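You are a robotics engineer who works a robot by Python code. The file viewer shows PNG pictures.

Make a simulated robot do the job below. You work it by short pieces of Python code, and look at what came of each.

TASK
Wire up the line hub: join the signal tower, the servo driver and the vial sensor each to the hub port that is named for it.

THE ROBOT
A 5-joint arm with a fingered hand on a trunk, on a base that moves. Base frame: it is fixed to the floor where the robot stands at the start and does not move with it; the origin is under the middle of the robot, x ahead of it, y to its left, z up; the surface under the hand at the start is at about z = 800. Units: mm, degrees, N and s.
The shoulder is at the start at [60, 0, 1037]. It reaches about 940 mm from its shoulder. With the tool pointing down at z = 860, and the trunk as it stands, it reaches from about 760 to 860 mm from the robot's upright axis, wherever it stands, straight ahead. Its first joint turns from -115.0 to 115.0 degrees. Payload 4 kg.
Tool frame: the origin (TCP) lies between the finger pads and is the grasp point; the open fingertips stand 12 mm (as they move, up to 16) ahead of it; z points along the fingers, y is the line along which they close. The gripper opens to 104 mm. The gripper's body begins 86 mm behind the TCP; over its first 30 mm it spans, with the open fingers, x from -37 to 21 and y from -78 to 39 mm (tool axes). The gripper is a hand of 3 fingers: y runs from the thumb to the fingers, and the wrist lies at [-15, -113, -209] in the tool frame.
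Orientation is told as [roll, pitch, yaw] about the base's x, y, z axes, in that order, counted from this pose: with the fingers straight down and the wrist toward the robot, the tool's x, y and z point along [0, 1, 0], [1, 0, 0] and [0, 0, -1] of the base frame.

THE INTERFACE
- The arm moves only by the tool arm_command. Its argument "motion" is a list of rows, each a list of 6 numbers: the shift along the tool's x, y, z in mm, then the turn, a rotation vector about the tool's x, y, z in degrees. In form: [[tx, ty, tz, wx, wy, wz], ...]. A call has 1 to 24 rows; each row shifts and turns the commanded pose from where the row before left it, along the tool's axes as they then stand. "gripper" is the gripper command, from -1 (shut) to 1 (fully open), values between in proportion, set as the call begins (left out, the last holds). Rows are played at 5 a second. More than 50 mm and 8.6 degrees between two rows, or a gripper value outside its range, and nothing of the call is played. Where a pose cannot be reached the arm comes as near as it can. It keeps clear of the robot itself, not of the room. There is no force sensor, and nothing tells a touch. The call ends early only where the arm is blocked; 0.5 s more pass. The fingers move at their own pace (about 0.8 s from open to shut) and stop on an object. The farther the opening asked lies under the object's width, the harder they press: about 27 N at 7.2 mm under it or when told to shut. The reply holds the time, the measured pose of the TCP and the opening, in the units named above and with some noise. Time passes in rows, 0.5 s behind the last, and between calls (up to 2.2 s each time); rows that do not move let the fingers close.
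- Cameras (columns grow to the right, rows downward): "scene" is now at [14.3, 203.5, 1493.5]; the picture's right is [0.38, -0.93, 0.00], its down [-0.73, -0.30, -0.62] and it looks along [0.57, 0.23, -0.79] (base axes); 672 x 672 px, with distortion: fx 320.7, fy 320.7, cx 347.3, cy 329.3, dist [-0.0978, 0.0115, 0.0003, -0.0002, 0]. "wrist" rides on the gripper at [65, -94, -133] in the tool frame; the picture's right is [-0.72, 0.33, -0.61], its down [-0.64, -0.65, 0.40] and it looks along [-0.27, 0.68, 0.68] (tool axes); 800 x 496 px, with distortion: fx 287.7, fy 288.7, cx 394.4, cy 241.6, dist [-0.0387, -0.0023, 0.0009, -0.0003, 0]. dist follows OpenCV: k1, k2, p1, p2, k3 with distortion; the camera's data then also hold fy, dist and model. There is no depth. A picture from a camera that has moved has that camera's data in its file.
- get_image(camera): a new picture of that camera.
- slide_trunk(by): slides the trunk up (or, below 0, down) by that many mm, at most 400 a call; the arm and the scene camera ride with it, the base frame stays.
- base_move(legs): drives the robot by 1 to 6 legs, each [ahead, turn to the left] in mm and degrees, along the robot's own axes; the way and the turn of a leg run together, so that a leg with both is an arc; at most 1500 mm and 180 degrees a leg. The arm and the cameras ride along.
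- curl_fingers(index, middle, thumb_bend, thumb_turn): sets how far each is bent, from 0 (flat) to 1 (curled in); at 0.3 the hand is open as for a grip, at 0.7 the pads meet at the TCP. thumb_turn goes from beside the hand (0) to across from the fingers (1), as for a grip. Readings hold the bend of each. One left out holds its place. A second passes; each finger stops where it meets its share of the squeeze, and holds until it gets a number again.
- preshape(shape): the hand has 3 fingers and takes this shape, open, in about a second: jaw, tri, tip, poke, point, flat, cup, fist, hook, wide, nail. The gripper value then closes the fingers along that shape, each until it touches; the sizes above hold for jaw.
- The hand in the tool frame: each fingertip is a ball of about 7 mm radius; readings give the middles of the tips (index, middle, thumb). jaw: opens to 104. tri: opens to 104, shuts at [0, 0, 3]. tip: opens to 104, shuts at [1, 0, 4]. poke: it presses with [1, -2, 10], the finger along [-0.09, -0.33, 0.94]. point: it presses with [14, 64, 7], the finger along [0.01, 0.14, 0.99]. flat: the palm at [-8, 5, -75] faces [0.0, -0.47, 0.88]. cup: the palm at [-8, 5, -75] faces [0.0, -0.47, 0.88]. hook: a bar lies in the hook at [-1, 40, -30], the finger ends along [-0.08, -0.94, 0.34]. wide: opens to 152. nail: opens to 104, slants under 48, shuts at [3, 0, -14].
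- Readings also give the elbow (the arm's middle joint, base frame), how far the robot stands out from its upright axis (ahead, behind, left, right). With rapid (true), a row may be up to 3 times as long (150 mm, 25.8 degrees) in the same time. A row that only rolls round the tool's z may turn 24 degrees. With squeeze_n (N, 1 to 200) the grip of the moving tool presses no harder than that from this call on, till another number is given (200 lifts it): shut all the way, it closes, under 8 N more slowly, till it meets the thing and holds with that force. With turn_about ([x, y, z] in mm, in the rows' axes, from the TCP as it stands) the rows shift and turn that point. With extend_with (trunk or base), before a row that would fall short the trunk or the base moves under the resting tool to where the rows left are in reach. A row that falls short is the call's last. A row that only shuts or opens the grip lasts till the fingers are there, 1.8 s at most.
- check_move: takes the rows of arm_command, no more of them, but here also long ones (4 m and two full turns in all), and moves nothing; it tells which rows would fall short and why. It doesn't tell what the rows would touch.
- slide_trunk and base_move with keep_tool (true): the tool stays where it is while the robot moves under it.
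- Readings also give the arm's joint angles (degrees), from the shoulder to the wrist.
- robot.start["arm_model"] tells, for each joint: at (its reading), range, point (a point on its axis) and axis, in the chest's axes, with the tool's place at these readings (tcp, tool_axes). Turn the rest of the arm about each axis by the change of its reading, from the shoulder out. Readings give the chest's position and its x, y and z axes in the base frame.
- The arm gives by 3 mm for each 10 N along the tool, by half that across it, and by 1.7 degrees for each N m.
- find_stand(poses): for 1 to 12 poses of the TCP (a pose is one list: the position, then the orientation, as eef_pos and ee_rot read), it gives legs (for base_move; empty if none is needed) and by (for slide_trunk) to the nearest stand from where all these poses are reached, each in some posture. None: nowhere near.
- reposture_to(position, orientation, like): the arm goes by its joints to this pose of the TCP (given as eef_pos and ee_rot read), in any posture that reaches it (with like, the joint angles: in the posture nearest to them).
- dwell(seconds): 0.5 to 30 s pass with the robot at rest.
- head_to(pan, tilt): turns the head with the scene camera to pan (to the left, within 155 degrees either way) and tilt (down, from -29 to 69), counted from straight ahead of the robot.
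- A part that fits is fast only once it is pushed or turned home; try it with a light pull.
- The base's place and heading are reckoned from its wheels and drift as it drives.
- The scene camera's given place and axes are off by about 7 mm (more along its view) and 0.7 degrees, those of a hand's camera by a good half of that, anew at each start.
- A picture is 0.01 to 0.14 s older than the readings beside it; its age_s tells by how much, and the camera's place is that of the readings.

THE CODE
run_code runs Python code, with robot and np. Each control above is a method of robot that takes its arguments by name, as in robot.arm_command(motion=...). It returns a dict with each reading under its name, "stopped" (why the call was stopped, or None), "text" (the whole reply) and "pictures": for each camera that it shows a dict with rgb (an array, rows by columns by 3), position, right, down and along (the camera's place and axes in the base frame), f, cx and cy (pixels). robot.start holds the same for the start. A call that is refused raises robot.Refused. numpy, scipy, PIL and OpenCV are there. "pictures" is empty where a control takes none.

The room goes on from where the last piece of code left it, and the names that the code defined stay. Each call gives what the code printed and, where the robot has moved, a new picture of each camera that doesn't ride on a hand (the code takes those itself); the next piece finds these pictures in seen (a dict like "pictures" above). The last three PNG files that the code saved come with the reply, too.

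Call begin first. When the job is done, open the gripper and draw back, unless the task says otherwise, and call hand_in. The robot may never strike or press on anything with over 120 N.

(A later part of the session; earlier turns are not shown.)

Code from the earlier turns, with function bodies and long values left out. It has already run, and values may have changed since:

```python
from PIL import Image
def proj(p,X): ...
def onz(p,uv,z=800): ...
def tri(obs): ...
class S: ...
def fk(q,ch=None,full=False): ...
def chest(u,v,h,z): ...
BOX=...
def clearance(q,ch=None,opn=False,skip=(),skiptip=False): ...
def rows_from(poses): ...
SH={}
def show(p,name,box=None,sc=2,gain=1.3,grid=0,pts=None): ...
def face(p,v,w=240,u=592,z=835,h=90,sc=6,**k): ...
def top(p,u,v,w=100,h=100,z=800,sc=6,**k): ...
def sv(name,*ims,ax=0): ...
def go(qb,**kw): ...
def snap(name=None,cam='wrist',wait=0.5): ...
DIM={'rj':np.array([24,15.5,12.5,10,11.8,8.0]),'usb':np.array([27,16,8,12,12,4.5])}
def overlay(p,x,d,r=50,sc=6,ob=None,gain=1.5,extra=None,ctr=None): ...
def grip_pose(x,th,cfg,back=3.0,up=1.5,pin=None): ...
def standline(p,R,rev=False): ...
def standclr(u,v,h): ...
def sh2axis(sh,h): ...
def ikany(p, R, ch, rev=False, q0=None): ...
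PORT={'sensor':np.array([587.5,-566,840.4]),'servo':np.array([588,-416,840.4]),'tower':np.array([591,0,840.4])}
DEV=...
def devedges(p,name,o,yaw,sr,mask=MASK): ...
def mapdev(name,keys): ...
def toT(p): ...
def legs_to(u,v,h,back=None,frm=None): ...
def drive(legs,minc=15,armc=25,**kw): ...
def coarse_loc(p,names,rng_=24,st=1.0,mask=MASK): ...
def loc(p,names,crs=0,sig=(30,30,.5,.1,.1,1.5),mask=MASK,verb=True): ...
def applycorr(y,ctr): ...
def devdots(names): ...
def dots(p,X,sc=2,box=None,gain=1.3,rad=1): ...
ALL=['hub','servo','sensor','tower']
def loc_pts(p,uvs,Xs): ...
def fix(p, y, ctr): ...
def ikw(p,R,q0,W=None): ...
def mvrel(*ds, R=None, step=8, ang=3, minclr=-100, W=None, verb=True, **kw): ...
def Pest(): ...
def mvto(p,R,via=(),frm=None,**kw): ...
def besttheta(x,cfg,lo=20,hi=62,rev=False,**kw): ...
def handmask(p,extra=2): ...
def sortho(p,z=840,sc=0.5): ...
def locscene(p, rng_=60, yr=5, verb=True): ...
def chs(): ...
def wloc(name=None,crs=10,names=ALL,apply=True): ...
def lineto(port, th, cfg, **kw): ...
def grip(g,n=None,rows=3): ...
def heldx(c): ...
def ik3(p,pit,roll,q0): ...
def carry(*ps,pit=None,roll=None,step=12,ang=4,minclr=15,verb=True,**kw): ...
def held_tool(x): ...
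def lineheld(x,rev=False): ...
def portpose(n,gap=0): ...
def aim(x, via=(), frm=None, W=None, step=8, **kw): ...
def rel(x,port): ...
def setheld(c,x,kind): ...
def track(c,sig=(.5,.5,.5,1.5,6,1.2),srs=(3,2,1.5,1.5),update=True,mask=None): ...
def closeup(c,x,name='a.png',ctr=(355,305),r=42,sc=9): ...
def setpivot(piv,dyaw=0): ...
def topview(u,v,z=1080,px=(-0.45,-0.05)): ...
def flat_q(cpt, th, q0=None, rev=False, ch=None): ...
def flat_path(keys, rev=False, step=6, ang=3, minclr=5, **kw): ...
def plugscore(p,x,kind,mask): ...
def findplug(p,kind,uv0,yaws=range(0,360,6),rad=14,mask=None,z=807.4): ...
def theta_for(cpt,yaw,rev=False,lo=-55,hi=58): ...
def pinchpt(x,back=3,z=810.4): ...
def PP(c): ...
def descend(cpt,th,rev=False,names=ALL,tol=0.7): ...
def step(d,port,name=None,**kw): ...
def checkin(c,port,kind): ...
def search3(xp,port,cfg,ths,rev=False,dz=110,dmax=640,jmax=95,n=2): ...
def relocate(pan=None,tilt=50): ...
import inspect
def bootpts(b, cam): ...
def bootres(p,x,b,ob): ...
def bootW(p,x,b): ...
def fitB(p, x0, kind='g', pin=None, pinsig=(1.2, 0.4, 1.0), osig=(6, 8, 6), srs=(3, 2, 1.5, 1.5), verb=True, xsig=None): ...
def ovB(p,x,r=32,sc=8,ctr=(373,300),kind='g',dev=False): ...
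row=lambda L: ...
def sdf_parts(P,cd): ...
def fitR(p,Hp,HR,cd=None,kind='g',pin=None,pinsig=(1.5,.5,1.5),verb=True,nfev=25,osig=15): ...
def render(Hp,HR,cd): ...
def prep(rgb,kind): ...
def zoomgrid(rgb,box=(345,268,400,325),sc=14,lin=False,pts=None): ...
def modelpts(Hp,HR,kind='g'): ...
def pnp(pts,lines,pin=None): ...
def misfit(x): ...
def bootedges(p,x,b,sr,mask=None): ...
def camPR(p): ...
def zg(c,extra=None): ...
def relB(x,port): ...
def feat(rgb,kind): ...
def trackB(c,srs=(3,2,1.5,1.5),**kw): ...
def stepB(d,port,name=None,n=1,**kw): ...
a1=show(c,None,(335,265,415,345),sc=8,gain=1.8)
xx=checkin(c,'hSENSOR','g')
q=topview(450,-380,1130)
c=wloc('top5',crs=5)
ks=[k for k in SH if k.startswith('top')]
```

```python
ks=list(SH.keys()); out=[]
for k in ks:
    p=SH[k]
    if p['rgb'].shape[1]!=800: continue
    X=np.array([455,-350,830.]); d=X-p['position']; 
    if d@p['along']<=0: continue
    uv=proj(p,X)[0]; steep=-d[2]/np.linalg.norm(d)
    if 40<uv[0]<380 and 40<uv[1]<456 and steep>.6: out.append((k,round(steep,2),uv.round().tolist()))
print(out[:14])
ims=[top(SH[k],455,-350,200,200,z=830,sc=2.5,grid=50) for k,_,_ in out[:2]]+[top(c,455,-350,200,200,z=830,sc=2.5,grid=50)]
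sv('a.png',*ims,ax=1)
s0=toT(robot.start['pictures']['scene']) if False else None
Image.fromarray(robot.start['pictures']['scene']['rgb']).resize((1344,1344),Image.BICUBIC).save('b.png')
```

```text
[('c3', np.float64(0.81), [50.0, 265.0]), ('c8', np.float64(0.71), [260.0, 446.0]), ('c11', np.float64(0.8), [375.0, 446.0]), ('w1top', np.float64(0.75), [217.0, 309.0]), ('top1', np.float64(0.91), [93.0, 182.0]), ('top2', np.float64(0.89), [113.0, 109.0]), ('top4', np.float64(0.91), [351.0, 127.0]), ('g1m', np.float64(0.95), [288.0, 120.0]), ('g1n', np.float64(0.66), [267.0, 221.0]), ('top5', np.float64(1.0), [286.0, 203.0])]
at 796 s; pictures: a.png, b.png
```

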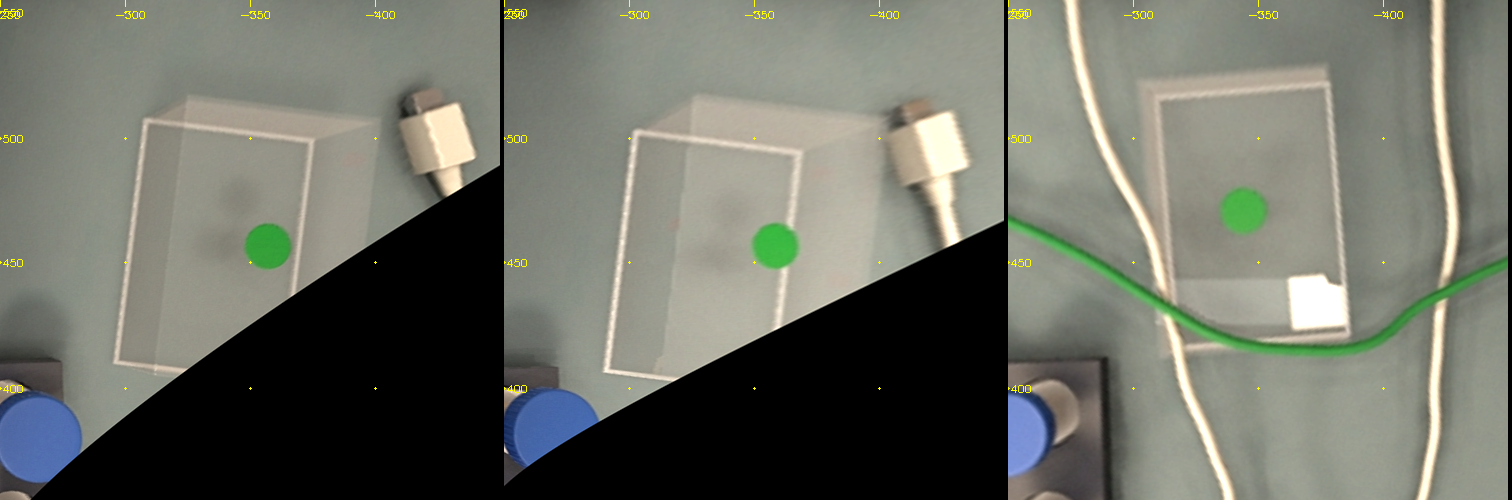

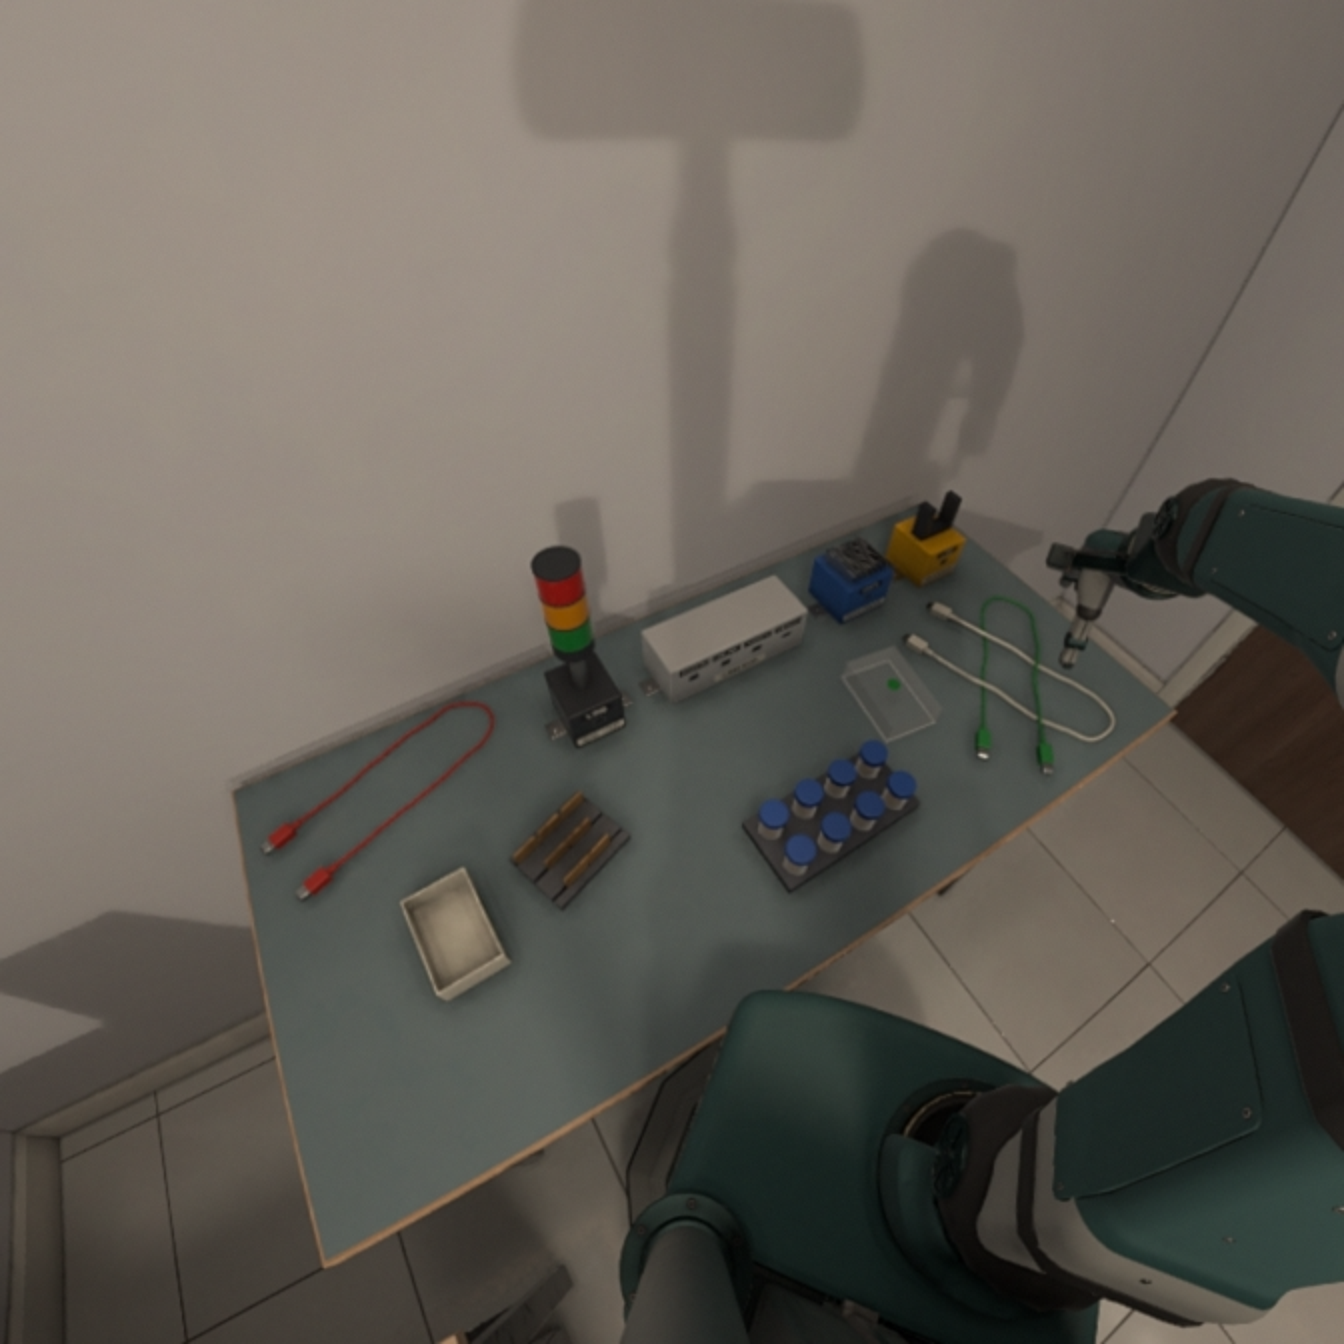

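```python
BOX['clear']=([412,-388,800],[528,-300,835])
for th in (40,44,48):
    p_,R_=grip_pose(portpose('tower'),th,'B'); w,a=standline(p_,R_); print('th',th,'wrist',w.round(),'dir',round(np.degrees(np.arctan2(a[1],a[0])),1))
    for h in (-45,-30,-15,0,15):
        o=[]
        for d in range(200,500,10):
            A=sh2axis(w-a*d,h); cl=standclr(*A,h)
            if cl>8:
                ch=chest(A[0],A[1],h,1036+110); q,e,er=ikany(p_,R_,ch)
                if e<.5: o.append((d,A.round().tolist(),round(cl),q.round().tolist(),clearance(q,ch,skiptip=True)))
        if o: b=max(o,key=lambda t:t[2]); print('  h',h,b,'range',o[0][0],o[-1][0])
print('hTOWER A')
for th in (44,48,52):
    p_,R_=grip_pose(portpose('hTOWER'),th,'A'); w,a=standline(p_,R_); print('th',th,'wrist',w.round(),'dir',round(np.degrees(np.arctan2(a[1],a[0])),1))
    for h in (-15,0,15,30,45):
        o=[]
        for d in range(200,500,10):
            A=sh2axis(w-a*d,h); cl=standclr(*A,h)
            if cl>8:
                ch=chest(A[0],A[1],h,1036+110); q,e,er=ikany(p_,R_,ch)
                if e<.5: o.append((d,A.round().tolist(),round(cl),q.round().tolist(),clearance(q,ch,skiptip=True)))
        if o: b=max(o,key=lambda t:t[2]); print('  h',h,b,'range',o[0][0],o[-1][0])
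```

```text
th 40 wrist [ 448. -115.] dir 49.9
  h -15 (270, [216.0, -306.0], 15, [-65.0, 43.0, 141.0, -56.0, -54.0], (np.float64(16.4), 'pcb', 6)) range 260 280
  h 0 (220, [246.0, -283.0], 26, [-50.0, 38.0, 147.0, -49.0, -54.0], (np.float64(17.0), 'pcb', 6)) range 200 250
th 44 wrist [ 436. -115.] dir 47.7
  h -45 (360, [152.0, -339.0], 8, [-93.0, 47.0, 125.0, -47.0, -58.0], (np.float64(13.7), 'pcb', 6)) range 360 360
  h -30 (310, [176.0, -314.0], 20, [-78.0, 45.0, 134.0, -54.0, -58.0], (np.float64(13.7), 'pcb', 6)) range 300 340
  h -15 (260, [203.0, -292.0], 31, [-63.0, 45.0, 142.0, -62.0, -58.0], (np.float64(13.7), 'pcb', 6)) range 230 310
  h 0 (220, [228.0, -277.0], 40, [-48.0, 40.0, 147.0, -56.0, -58.0], (np.float64(14.5), 'pcb', 6)) range 200 280
  h 15 (240, [217.0, -308.0], 13, [-33.0, 45.0, 145.0, -65.0, -58.0], (np.float64(13.7), 'pcb', 6)) range 230 240
th 48 wrist [ 425. -115.] dir 45.8
  h -45 (360, [132.0, -330.0], 25, [-91.0, 49.0, 124.0, -51.0, -62.0], (np.float64(6.7), 'vials', 13)) range 330 490
  h -30 (310, [157.0, -307.0], 34, [-76.0, 47.0, 133.0, -58.0, -62.0], (np.float64(6.7), 'vials', 13)) range 270 490
  h -15 (260, [186.0, -286.0], 43, [-61.0, 47.0, 141.0, -66.0, -62.0], (np.float64(6.7), 'vials', 13)) range 210 490
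  h 0 (210, [219.0, -265.0], 53, [-46.0, 62.0, 147.0, -101.0, -63.0], (np.float64(-9.9), 'vials', 13)) range 200 310
  h 15 (230, [207.0, -295.0], 27, [-31.0, 47.0, 146.0, -71.0, -62.0], (np.float64(6.7), 'vials', 13)) range 210 270
hTOWER A
th 44 wrist [ 415. -118.] dir -47.0
  h -15 (220, [207.0, 59.0], 26, [32.0, 50.0, 146.0, -71.0, 58.0], (np.float64(4.6), 'pw1', 6)) range 200 250
  h 0 (200, [219.0, 29.0], 52, [47.0, 63.0, 147.0, -97.0, 60.0], (np.float64(5.5), 'pw1', 6)) range 200 270
  h 15 (240, [194.0, 42.0], 41, [62.0, 49.0, 143.0, -68.0, 58.0], (np.float64(4.6), 'pw1', 6)) range 200 290
  h 30 (290, [166.0, 64.0], 25, [77.0, 49.0, 136.0, -59.0, 58.0], (np.float64(4.6), 'pw1', 6)) range 260 310
th 48 wrist [ 406. -118.] dir -45.0
  h -15 (220, [192.0, 53.0], 36, [30.0, 53.0, 145.0, -75.0, 62.0], (np.float64(2.6), 'pw1', 6)) range 200 250
  h 0 (200, [205.0, 24.0], 61, [45.0, 59.0, 147.0, -89.0, 62.0], (np.float64(2.8), 'pw1', 6)) range 200 270
  h 15 (240, [178.0, 37.0], 55, [60.0, 52.0, 142.0, -72.0, 62.0], (np.float64(2.6), 'pw1', 6)) range 200 290
  h 30 (280, [156.0, 50.0], 38, [75.0, 51.0, 136.0, -65.0, 62.0], (np.float64(2.6), 'pw1', 6)) range 240 310
  h 45 (320, [137.0, 66.0], 20, [90.0, 51.0, 130.0, -59.0, 62.0], (np.float64(2.6), 'pw1', 6)) range 300 330
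th 52 wrist [ 397. -118.] dir -43.4
  h -15 (210, [186.0, 42.0], 48, [28.0, 56.0, 145.0, -81.0, 65.0], (np.float64(0.6), 'pw1', 6)) range 200 260
  h 0 (200, [192.0, 20.0], 68, [43.0, 56.0, 146.0, -83.0, 65.0], (np.float64(0.6), 'pw1', 6)) range 200 280
  h 15 (230, [172.0, 25.0], 62, [58.0, 55.0, 142.0, -78.0, 65.0], (np.float64(0.6), 'pw1', 6)) range 200 300
  h 30 (270, [149.0, 38.0], 48, [73.0, 54.0, 136.0, -71.0, 65.0], (np.float64(0.6), 'pw1', 6)) range 220 320
  h 45 (310, [129.0, 53.0], 31, [88.0, 54.0, 130.0, -64.0, 65.0], (np.float64(0.7), 'pw1', 6)) range 280 340
at 796 s; pictures: none, as the robot has not moved
```

```python
mvrel([-60,-20,60],step=20)
go(np.array([100,8,120,0,0.]),opn=False)
drive([[-60,0]])
drive(legs_to(-28,-206,-25,back=False))
ps=relocate(); print(S.base)
show(ps,'a.png',sc=2,pts=proj(ps,np.array(list(PORT.values()))))
```

```text
mv [-60. -20.  60.] rot err [0.2 0.1 0. ] clr (np.float64(117.2), 'fins', 6) p [ 465.729 -409.803 1034.2  ] gap 29.1
q [ 99.4   8.  119.6   0.3   0.4] err [-0.6  0.  -0.4  0.3  0.4] p [ -231.224 -1242.444  1117.8  ] clr (np.float64(105.3), 'wall', 7)
legs [[-60.0, 0.0]] base clr 45 arm clr (np.float64(348.7), 'table', 'upper')
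stopped None base [-102.018 -709.694  -17.951] want [-104.496 -709.214  -18.058]
legs [[0.0, 99.6], [509.1, 0.0], [0.0, -106.6]] base clr 63 arm clr (np.float64(197.5), 'wall', 6)
stopped None base [ -56.    -219.696  -23.936] want [ -28. -206.  -25.]
scene loc [21.437 15.171  1.238] 3667.8002001444493 [3326, 2627, 2586]
base now [ -34.603 -204.95   -23.852]
[ -34.603 -204.95   -23.852]
at 825 s; pictures: scene, a.png
```

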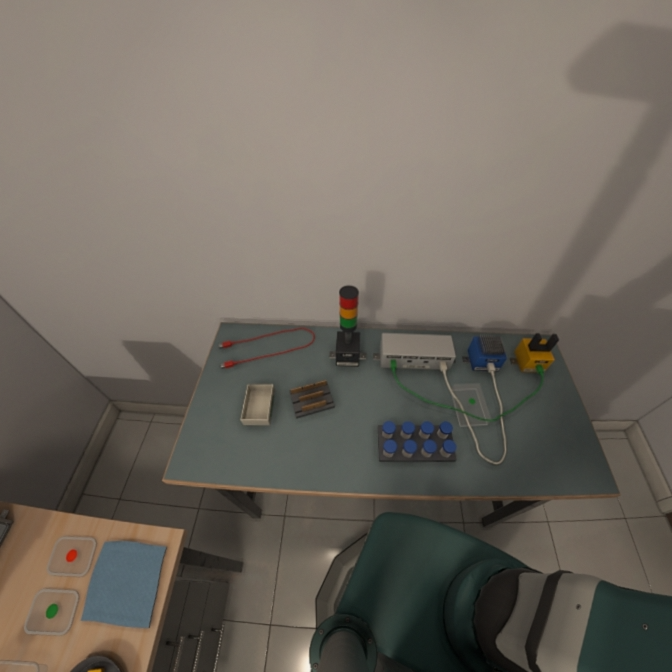

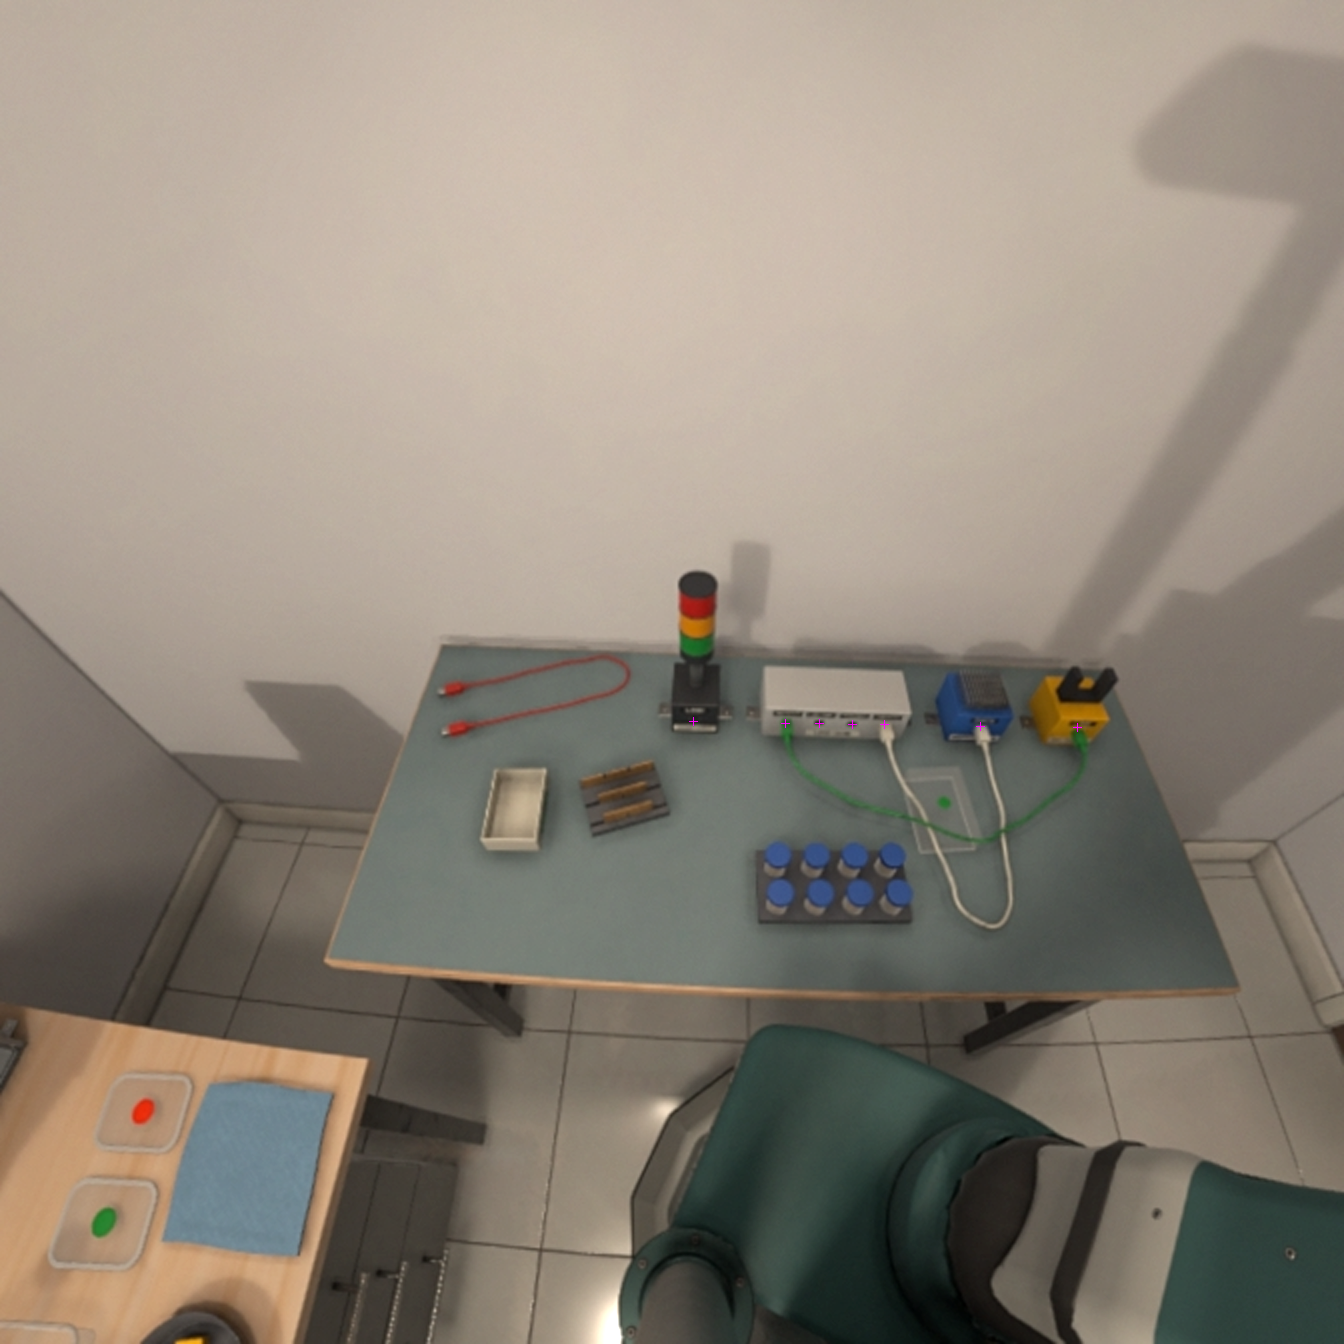

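```python
q=topview(440,-60,1170); print(q,clearance(q)); go(q,opn=False)
c=wloc('top6',crs=12); show(c,'a.png',sc=1.9,pts=proj(c,np.array(list(PORT.values()))))
for th in (43,45,47): print(th,lineto('tower',th,'B'))
```

```text
[-40.413  29.469  95.318  47.965 -41.148] (np.float64(42.4), 'tower', 7)
q [-40.3  29.6  95.2  47.9 -41.3] err [ 0.113  0.131 -0.118 -0.065 -0.152] p [ 508.65   -96.698 1014.7  ] clr (np.float64(42.4), 'tower', 7)
loc [-9.406  2.281  0.     0.01  -0.016  1.243] sd [0.59 0.69 0.5  0.1  0.1  0.22] n [35, 0, 0, 21] rms 0.45
base now [ -41.373 -214.327  -22.609]
43 (np.float64(249.1052159828772), np.float64(293.00888534778795), array([ 188.59 , -310.091]), np.float64(19.35680001902034))
45 (np.float64(239.0525389284265), np.float64(292.53558328753894), array([ 179.309, -306.227]), np.float64(26.242744417119866))
47 (np.float64(229.5166691587559), np.float64(292.0895703114312), array([ 170.506, -302.561]), np.float64(32.90945420322919))
at 835 s; pictures: scene, a.png
```

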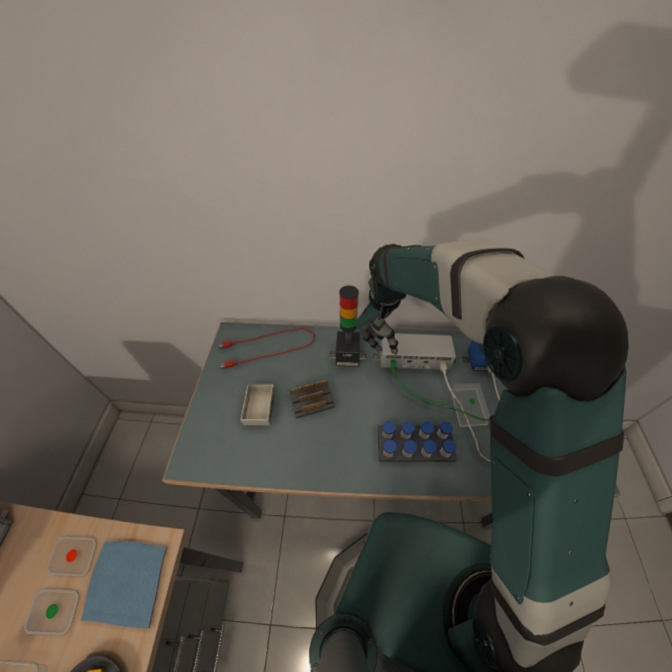

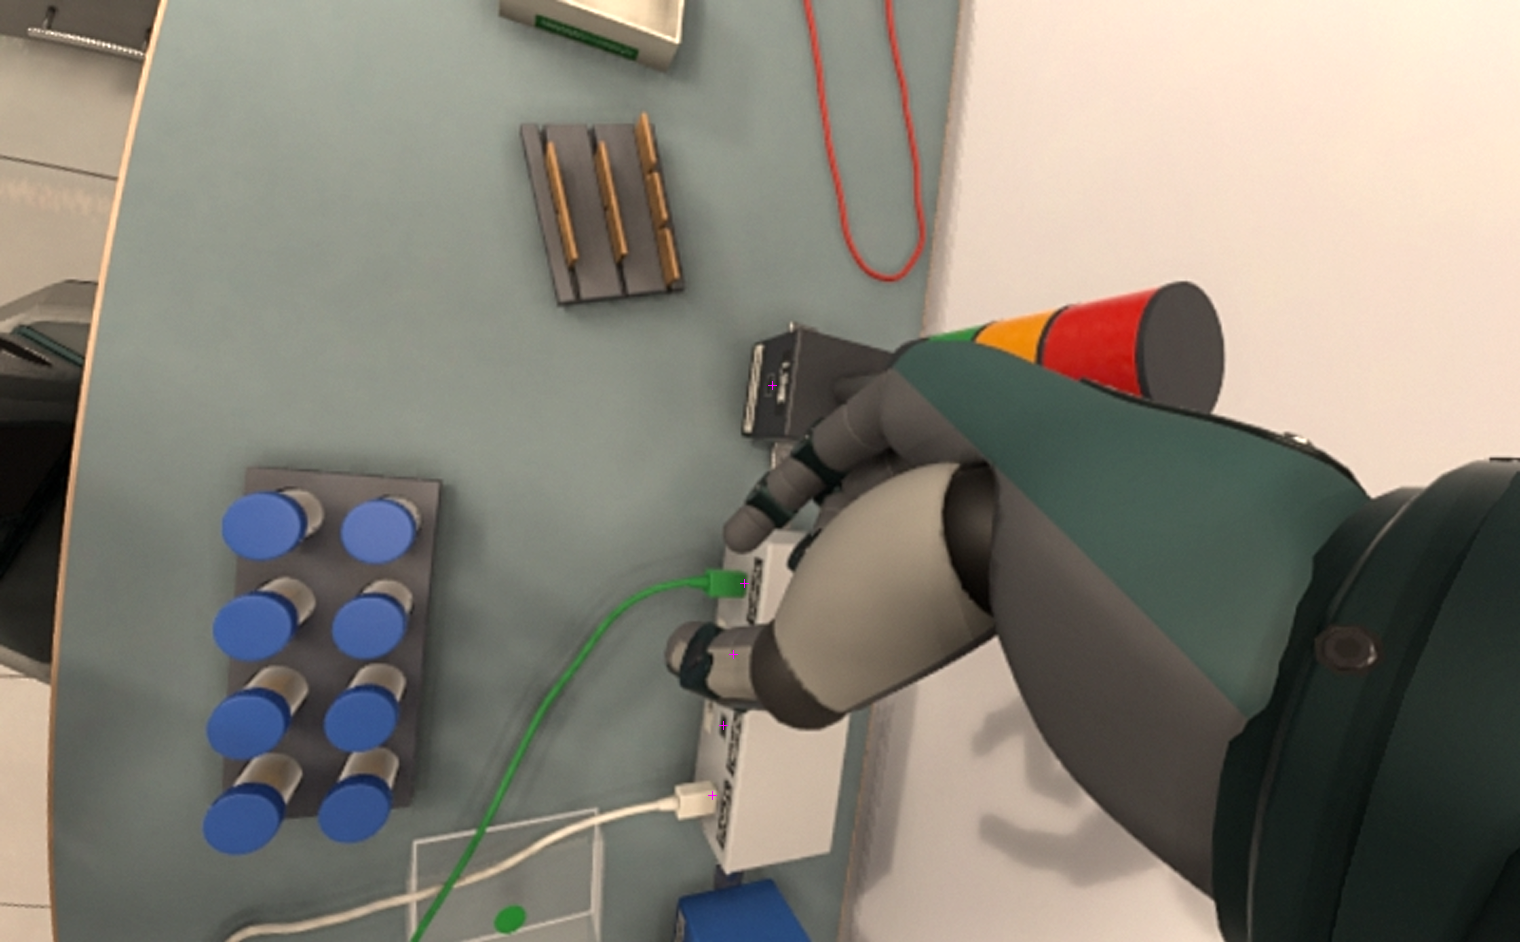

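```python
mvrel([-50,-10,0],step=15)
q=ik3(np.array([440,-40,960.]),125,-58,np.array([-45,25,125,-25,-58.])); print(q,clearance(q)); go(q,opn=False)
c=wloc('dryB3',crs=8)
L=lineto('tower',45,'B'); print(L)
go(np.array([-88,8,120,0,-40.]),opn=False)
drive([[L[0]-4,0]])
s=snap('s7','scene',wait=0); show(c,'a.png',sc=1.6,pts=proj(c,np.array(list(PORT.values()))))
```

```text
mv [-50. -10.   0.] rot err [0.1 0.  0. ] clr (np.float64(63.3), 'tower', 7) p [ 447.909 -103.848 1014.   ] gap 29.1
[-50.151  21.201 142.256 -38.457 -58.   ] (np.float64(104.1), 'vials', 0)
q [-50.1  21.3 142.  -38.2 -58.2] err [ 0.051  0.099 -0.256  0.257 -0.2  ] p [439.777 -39.7   958.4  ] clr (np.float64(96.8), 'vials', 0)
loc [ 1.871  2.2    0.22   0.053 -0.042 -0.556] sd [0.56 0.6  0.3  0.08 0.09 0.16] n [119, 0, 0, 66] rms 0.53
base now [ -41.234 -207.365  -23.164]
(np.float64(242.91996310456773), np.float64(288.76085845328896), array([ 182.102, -302.922]), np.float64(28.333056474028353))
q [-88.    8.  120.   -0.2 -40.1] err [ 0.   0.   0.  -0.2 -0.1] p [ 256.008  263.135 1115.3  ] clr (np.float64(105.4), 'vials', 0)
legs [[238.9, 0.0]] base clr 31 arm clr (np.float64(173.8), 'tower', 1)
stopped None base [ 167.884 -296.344  -23.031] want [ 178.565 -301.369  -23.164]
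at 845 s; pictures: scene, a.png
```

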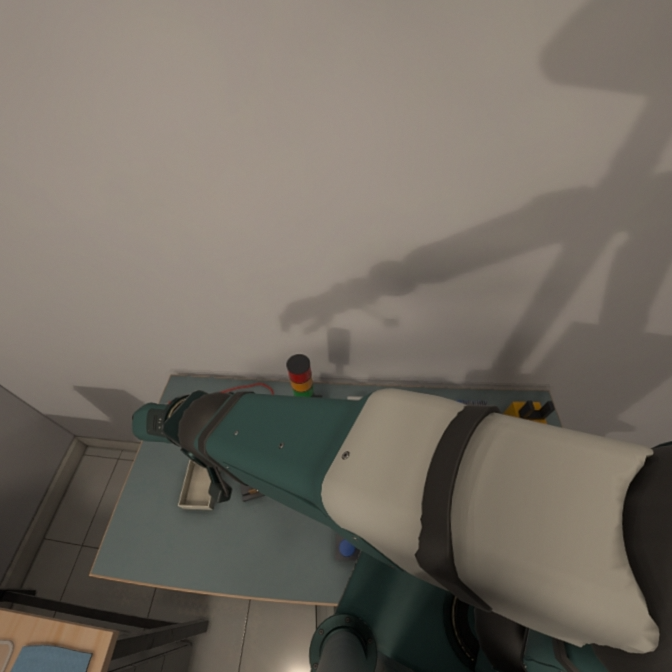

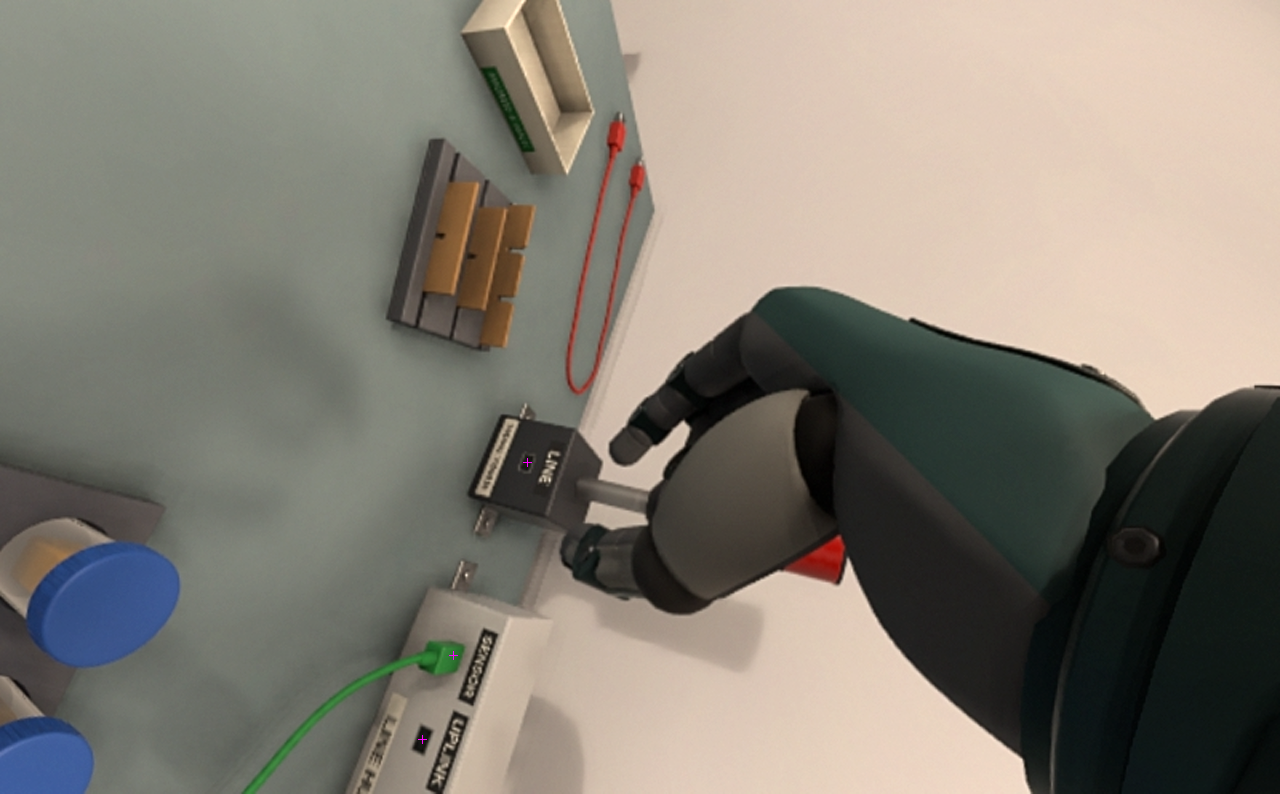

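```python
q=ik3(np.array([505,30,950.]),125,-58,np.array([-70,30,130,-35,-58.])); print(q,clearance(q)); go(q,opn=False)
c=wloc('dryB4',crs=10); print(lineto('tower',45,'B'))
p_,R_=grip_pose(portpose('tower',30),45,'B'); ch=(S.cp,S.cR)
q1,e,er=ikany(p_,R_,ch); q2,_,_=ikany(*grip_pose(portpose('tower',0),45,'B'),ch); print(q1,er,clearance(q1,skiptip=True),q2)
rows=rows_from([fk(S.q),fk((S.q+q1)/2),fk(q1),fk(q2)])
print(robot.check_move(motion=rows)['text'])
show(c,'a.png',sc=1.6,pts=proj(c,np.array(list(PORT.values()))))
```

```text
[-76.981  21.585 145.7   -42.285 -58.   ] (np.float64(84.9), 'tower', 0)
q [-77.   21.6 145.5 -42.1 -57.9] err [-0.019  0.015 -0.2    0.185  0.1  ] p [507.339  31.096 950.5  ] clr (np.float64(84.9), 'tower', 0)
loc [ 6.677 -5.822  0.852  0.01  -0.051  0.878] sd [0.66 0.67 0.45 0.1  0.1  0.43] n [0, 0, 0, 66] rms 0.82
base now [ 179.816 -307.41   -22.152]
(np.float64(-1.0793178277795104), np.float64(292.99251648291903), array([ 178.816, -307.003]), np.float64(25.697786137772482))
[-72.137  45.123 140.057 -60.772 -57.238] [0.908 1.081 1.831] (np.float64(8.4), 'pcb', 6) [-69.453  45.43  136.628 -57.685 -58.879]
every row is in reach
fingertips at the last pose, as now bent (base frame): [[330.0, 499.0, 841.0], [332.0, 459.0, 883.0], [365.0, 471.0, 842.0]]
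at 848 s; pictures: scene, a.png
```

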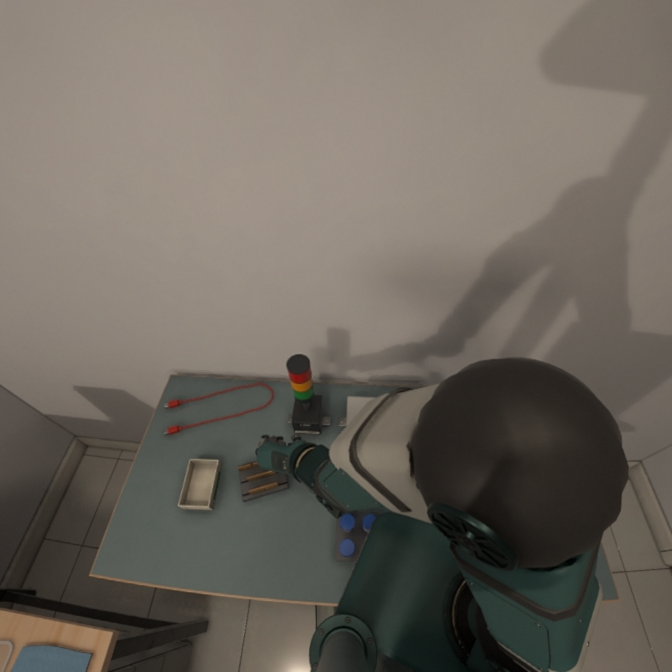

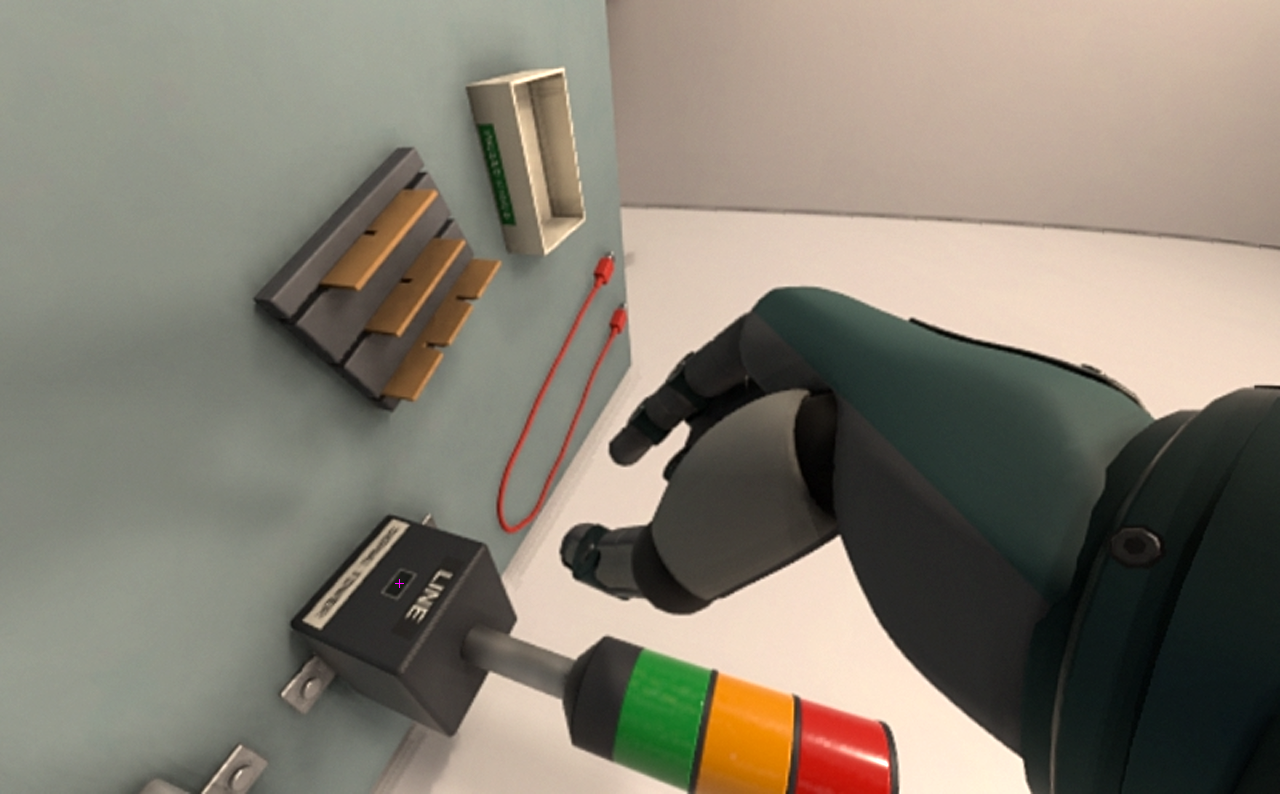

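```python
for a,b in (((418,398),(507,346)),((500,262),(535,206)),((398,334),(485,309))):
    print(tri([(SH['dryB4'],np.array(a)/1.6),(SH['dryB3'],np.array(b)/1.6)]))
print(onz(SH['dryB4'],np.array([[545,253],[585,218],[563,69]])/1.6,835).round(), tri([(SH['dryB4'],np.array([585,218])/1.6),(SH['dryB3'],np.array([594,112])/1.6)]))
carry([525,-5,905],step=8,minclr=10)
c=wloc('dryB5',crs=4)
uv=proj(c,PORT['tower']-[0,0,8])[0]
sv('a.png',show(c,None,(uv[0]-70,uv[1]-70,uv[0]+70,uv[1]+70),sc=5.5,gain=1.9,pts=None),face(c,-0.6,w=100,u=588.6,z=838,h=100,sc=7.7,gain=1.9,grid=10) if True else None,ax=1)
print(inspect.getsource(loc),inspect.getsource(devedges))
```

```text
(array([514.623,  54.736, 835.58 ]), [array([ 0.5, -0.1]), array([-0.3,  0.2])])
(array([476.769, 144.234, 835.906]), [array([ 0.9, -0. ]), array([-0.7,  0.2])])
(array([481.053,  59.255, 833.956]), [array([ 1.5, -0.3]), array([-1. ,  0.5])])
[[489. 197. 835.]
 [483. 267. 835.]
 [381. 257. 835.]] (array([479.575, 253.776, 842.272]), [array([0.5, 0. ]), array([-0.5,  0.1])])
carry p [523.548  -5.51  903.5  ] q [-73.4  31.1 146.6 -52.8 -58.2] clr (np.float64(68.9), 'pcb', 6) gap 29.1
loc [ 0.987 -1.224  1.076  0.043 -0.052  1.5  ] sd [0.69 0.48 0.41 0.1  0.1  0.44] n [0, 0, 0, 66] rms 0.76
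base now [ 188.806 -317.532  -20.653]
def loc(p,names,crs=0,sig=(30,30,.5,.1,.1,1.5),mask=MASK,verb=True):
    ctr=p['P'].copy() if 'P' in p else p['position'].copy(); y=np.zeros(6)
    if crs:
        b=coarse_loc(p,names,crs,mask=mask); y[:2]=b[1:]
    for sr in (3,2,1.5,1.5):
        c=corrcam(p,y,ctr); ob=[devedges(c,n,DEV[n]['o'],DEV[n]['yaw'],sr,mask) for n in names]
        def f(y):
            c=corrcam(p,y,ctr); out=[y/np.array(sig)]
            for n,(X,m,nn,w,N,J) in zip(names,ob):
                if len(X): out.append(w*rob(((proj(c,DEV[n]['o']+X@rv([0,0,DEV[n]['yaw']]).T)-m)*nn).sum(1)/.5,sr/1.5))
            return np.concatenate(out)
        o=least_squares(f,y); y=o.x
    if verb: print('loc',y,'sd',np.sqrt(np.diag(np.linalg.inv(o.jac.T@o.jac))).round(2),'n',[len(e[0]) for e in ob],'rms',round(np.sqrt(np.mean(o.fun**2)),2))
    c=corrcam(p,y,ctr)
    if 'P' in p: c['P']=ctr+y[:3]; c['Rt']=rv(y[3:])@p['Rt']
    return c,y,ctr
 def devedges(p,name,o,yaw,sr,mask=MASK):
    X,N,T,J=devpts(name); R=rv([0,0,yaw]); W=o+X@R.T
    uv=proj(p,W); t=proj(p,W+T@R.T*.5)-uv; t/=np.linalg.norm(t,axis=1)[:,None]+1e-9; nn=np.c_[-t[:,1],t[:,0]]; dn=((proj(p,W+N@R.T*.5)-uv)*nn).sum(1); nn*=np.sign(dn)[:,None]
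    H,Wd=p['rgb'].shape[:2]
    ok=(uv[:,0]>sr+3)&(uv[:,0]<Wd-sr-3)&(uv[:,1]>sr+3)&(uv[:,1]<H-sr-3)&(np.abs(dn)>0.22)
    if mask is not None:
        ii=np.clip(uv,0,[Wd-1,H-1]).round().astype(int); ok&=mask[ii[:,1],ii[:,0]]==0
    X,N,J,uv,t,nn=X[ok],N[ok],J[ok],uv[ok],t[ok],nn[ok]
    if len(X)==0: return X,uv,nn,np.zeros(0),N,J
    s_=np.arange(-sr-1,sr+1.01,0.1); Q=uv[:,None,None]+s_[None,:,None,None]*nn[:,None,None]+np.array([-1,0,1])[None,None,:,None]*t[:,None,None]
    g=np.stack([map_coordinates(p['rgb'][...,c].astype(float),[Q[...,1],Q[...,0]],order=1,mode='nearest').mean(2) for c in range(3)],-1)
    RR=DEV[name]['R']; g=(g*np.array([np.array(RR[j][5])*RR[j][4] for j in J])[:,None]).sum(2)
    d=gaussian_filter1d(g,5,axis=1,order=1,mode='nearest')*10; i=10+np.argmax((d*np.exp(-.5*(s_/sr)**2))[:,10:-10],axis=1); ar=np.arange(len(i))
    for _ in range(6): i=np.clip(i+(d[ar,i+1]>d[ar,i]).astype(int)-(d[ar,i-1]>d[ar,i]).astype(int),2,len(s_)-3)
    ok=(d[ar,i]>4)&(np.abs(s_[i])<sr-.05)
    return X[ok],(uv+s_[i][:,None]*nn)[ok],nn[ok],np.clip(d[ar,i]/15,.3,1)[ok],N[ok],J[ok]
at 850 s; pictures: scene, a.png
```

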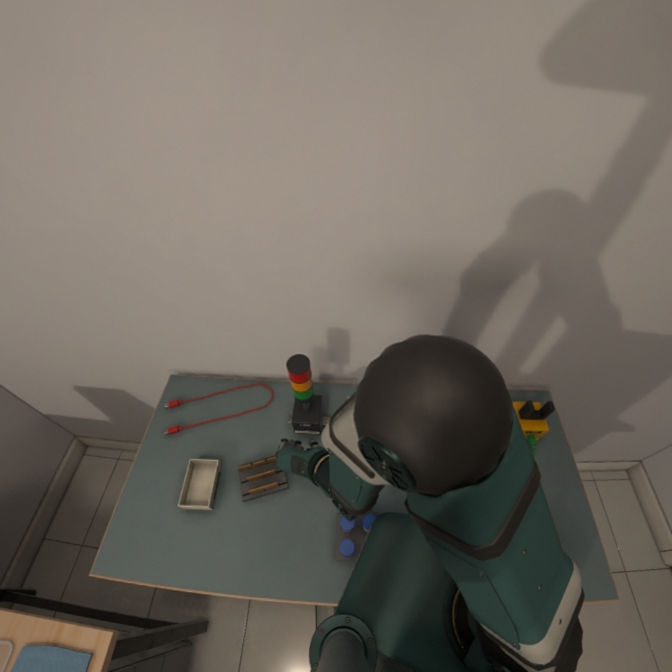

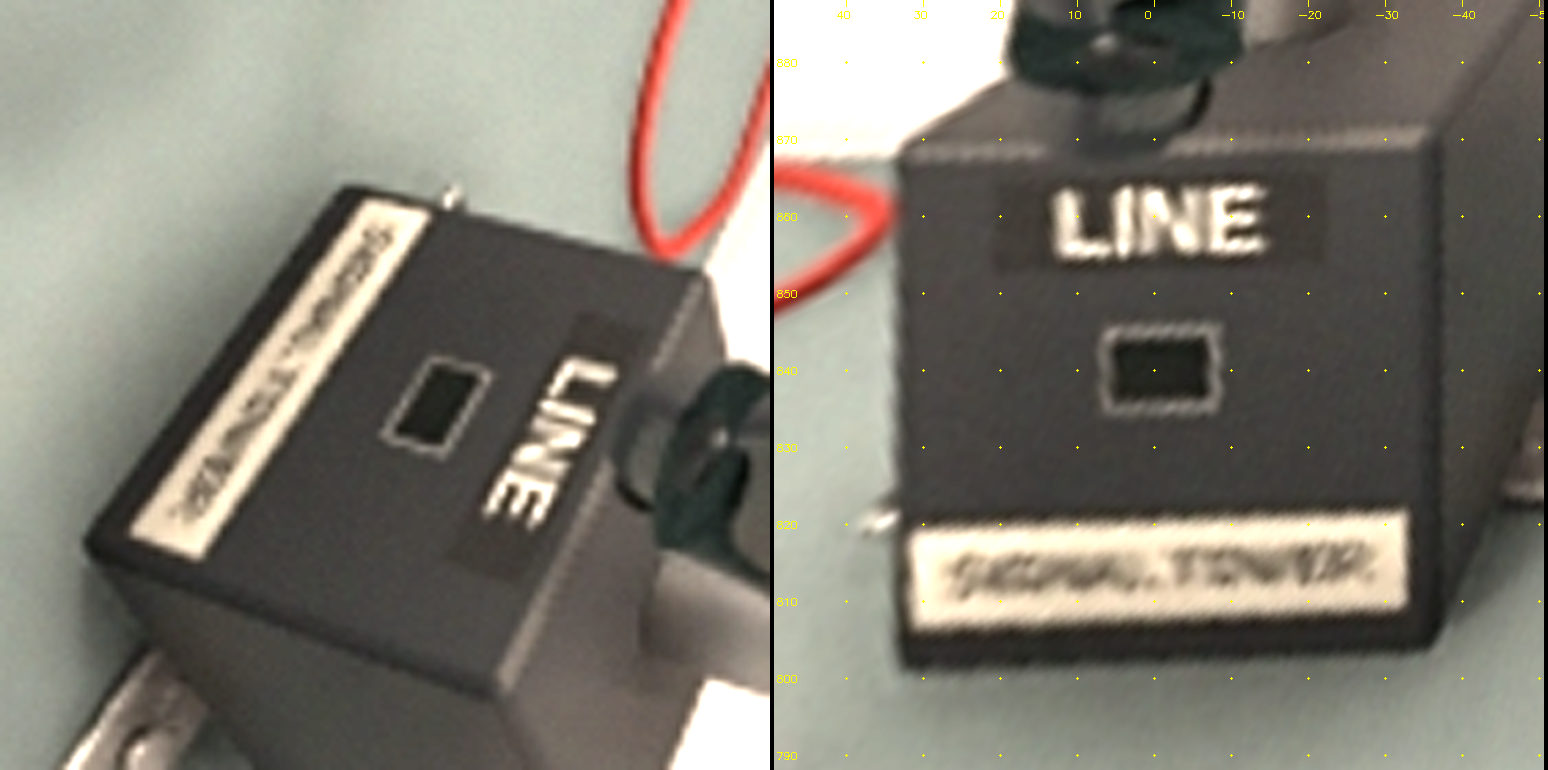

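```python
views=[]
for k in ('dryB1','dryB2','dryB3','g1o','g1L','g1K','g1s'):
    c,y,ctr=loc(SH[k],['hub'],verb=True,sig=(10,10,.5,.1,.1,1.)); views.append(c)
sv('a.png',*[face(v,-0.6,w=90,u=588.6,z=838,h=90,sc=5.5,gain=1.9,grid=10) for v in (views[0],views[2],views[4])],ax=1)
```

```text
loc [ 0.025  0.125 -0.028 -0.02  -0.013 -0.068] sd [0.3  0.31 0.17 0.07 0.09 0.17] n [186] rms 0.19
loc [-0.036 -0.12  -0.016  0.032 -0.016  0.037] sd [0.3  0.3  0.19 0.08 0.09 0.12] n [248] rms 0.25
loc [ 0.063 -0.072 -0.07  -0.004 -0.     0.018] sd [1.22 0.84 0.39 0.08 0.1  0.31] n [119] rms 0.24
loc [-0.058  0.022 -0.056  0.004 -0.027 -0.014] sd [0.41 0.47 0.26 0.08 0.09 0.14] n [236] rms 0.26
loc [ 0.116  0.051 -0.04  -0.005  0.004 -0.05 ] sd [0.23 0.15 0.13 0.08 0.09 0.15] n [166] rms 0.22
loc [ 0.082  0.026 -0.01  -0.014 -0.002 -0.117] sd [0.45 0.11 0.12 0.08 0.1  0.36] n [92] rms 0.25
loc [-0.079 -0.021 -0.004 -0.018 -0.002  0.01 ] sd [0.42 0.23 0.11 0.09 0.1  0.39] n [99] rms 0.28
at 850 s; pictures: a.png
```

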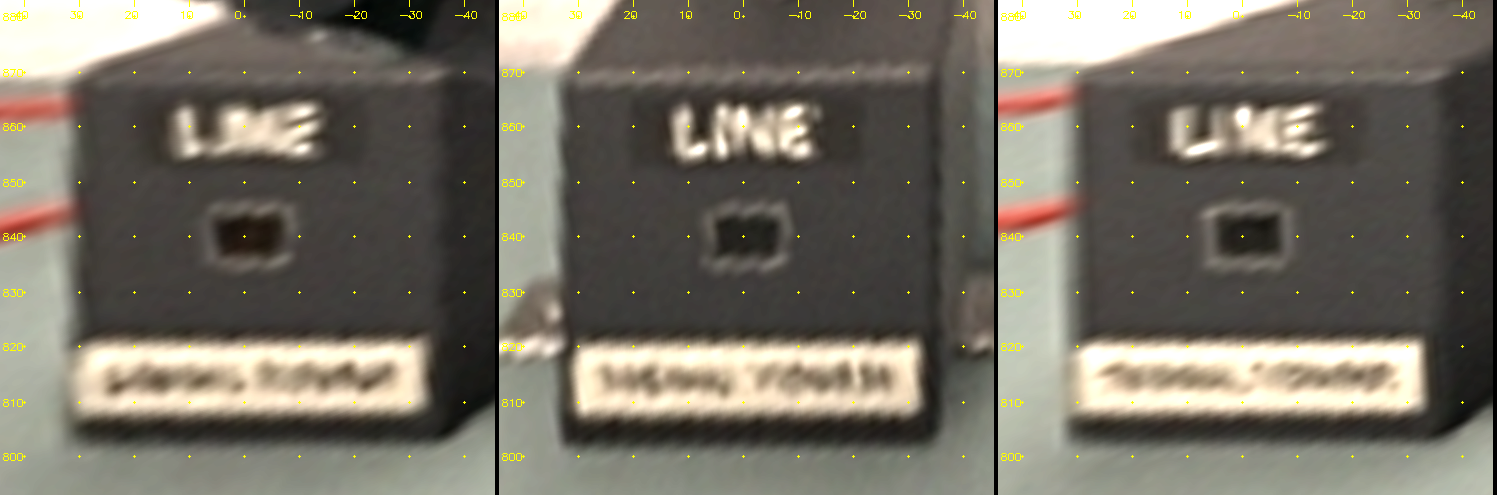

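```python
keys=[]
for k,v in zip(('dryB1','dryB2','dryB3','g1o','g1L'),views): SH['m_'+k]=v; keys.append('m_'+k)
mapdev('tower',keys); print(DEV['tower'])
DEV['tower']['yaw']=0.36
c,y,ctr=loc(SH['dryB5'],['tower'],sig=(30,30,.5,.1,.1,5)); 
c4,y4,ctr4=loc(SH['dryB4'],['tower'],sig=(30,30,.5,.1,.1,5))
sv('a.png',face(c,-0.6,w=100,u=DEV['tower']['o'][0],z=838,h=100,sc=7.7,gain=1.9,grid=10),face(c4,-0.6,w=100,u=DEV['tower']['o'][0],z=838,h=100,sc=7.7,gain=1.9,grid=10),ax=1)
```

```text
tower [589.614  -0.227 839.393  -0.033] dw [-1.285 -1.657] n [66, 53, 66, 43, 66] rms 0.6655163866082486 sd [0.66  0.634 0.521 0.228]
[[0.0, -0.0, -0.1], [0.0, 0.0, 0.0], [-0.0, 0.0, 0.0], [0.0, -0.0, 0.0], [0.0, -0.0, 0.0]]
{'o': array([589.614,  -0.227, 839.393]), 'yaw': np.float64(-0.03306706466743018), 'R': [(0, 0, np.float64(11.414953310170288), 8.7, 1, (0.3333333333333333, 0.3333333333333333, 0.3333333333333333)), (0, -25.9, np.float64(62.84271760660366), 12, -1, (0.3333333333333333, 0.3333333333333333, 0.3333333333333333))]}
loc [ 0.032  2.886 -0.085  0.006 -0.006 -2.414] sd [0.64 0.43 0.38 0.1  0.1  0.39] n [64] rms 0.52
loc [ 0.895  1.924 -0.124 -0.001 -0.007 -1.191] sd [0.53 0.56 0.41 0.1  0.1  0.38] n [64] rms 0.55
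at 850 s; pictures: a.png
```

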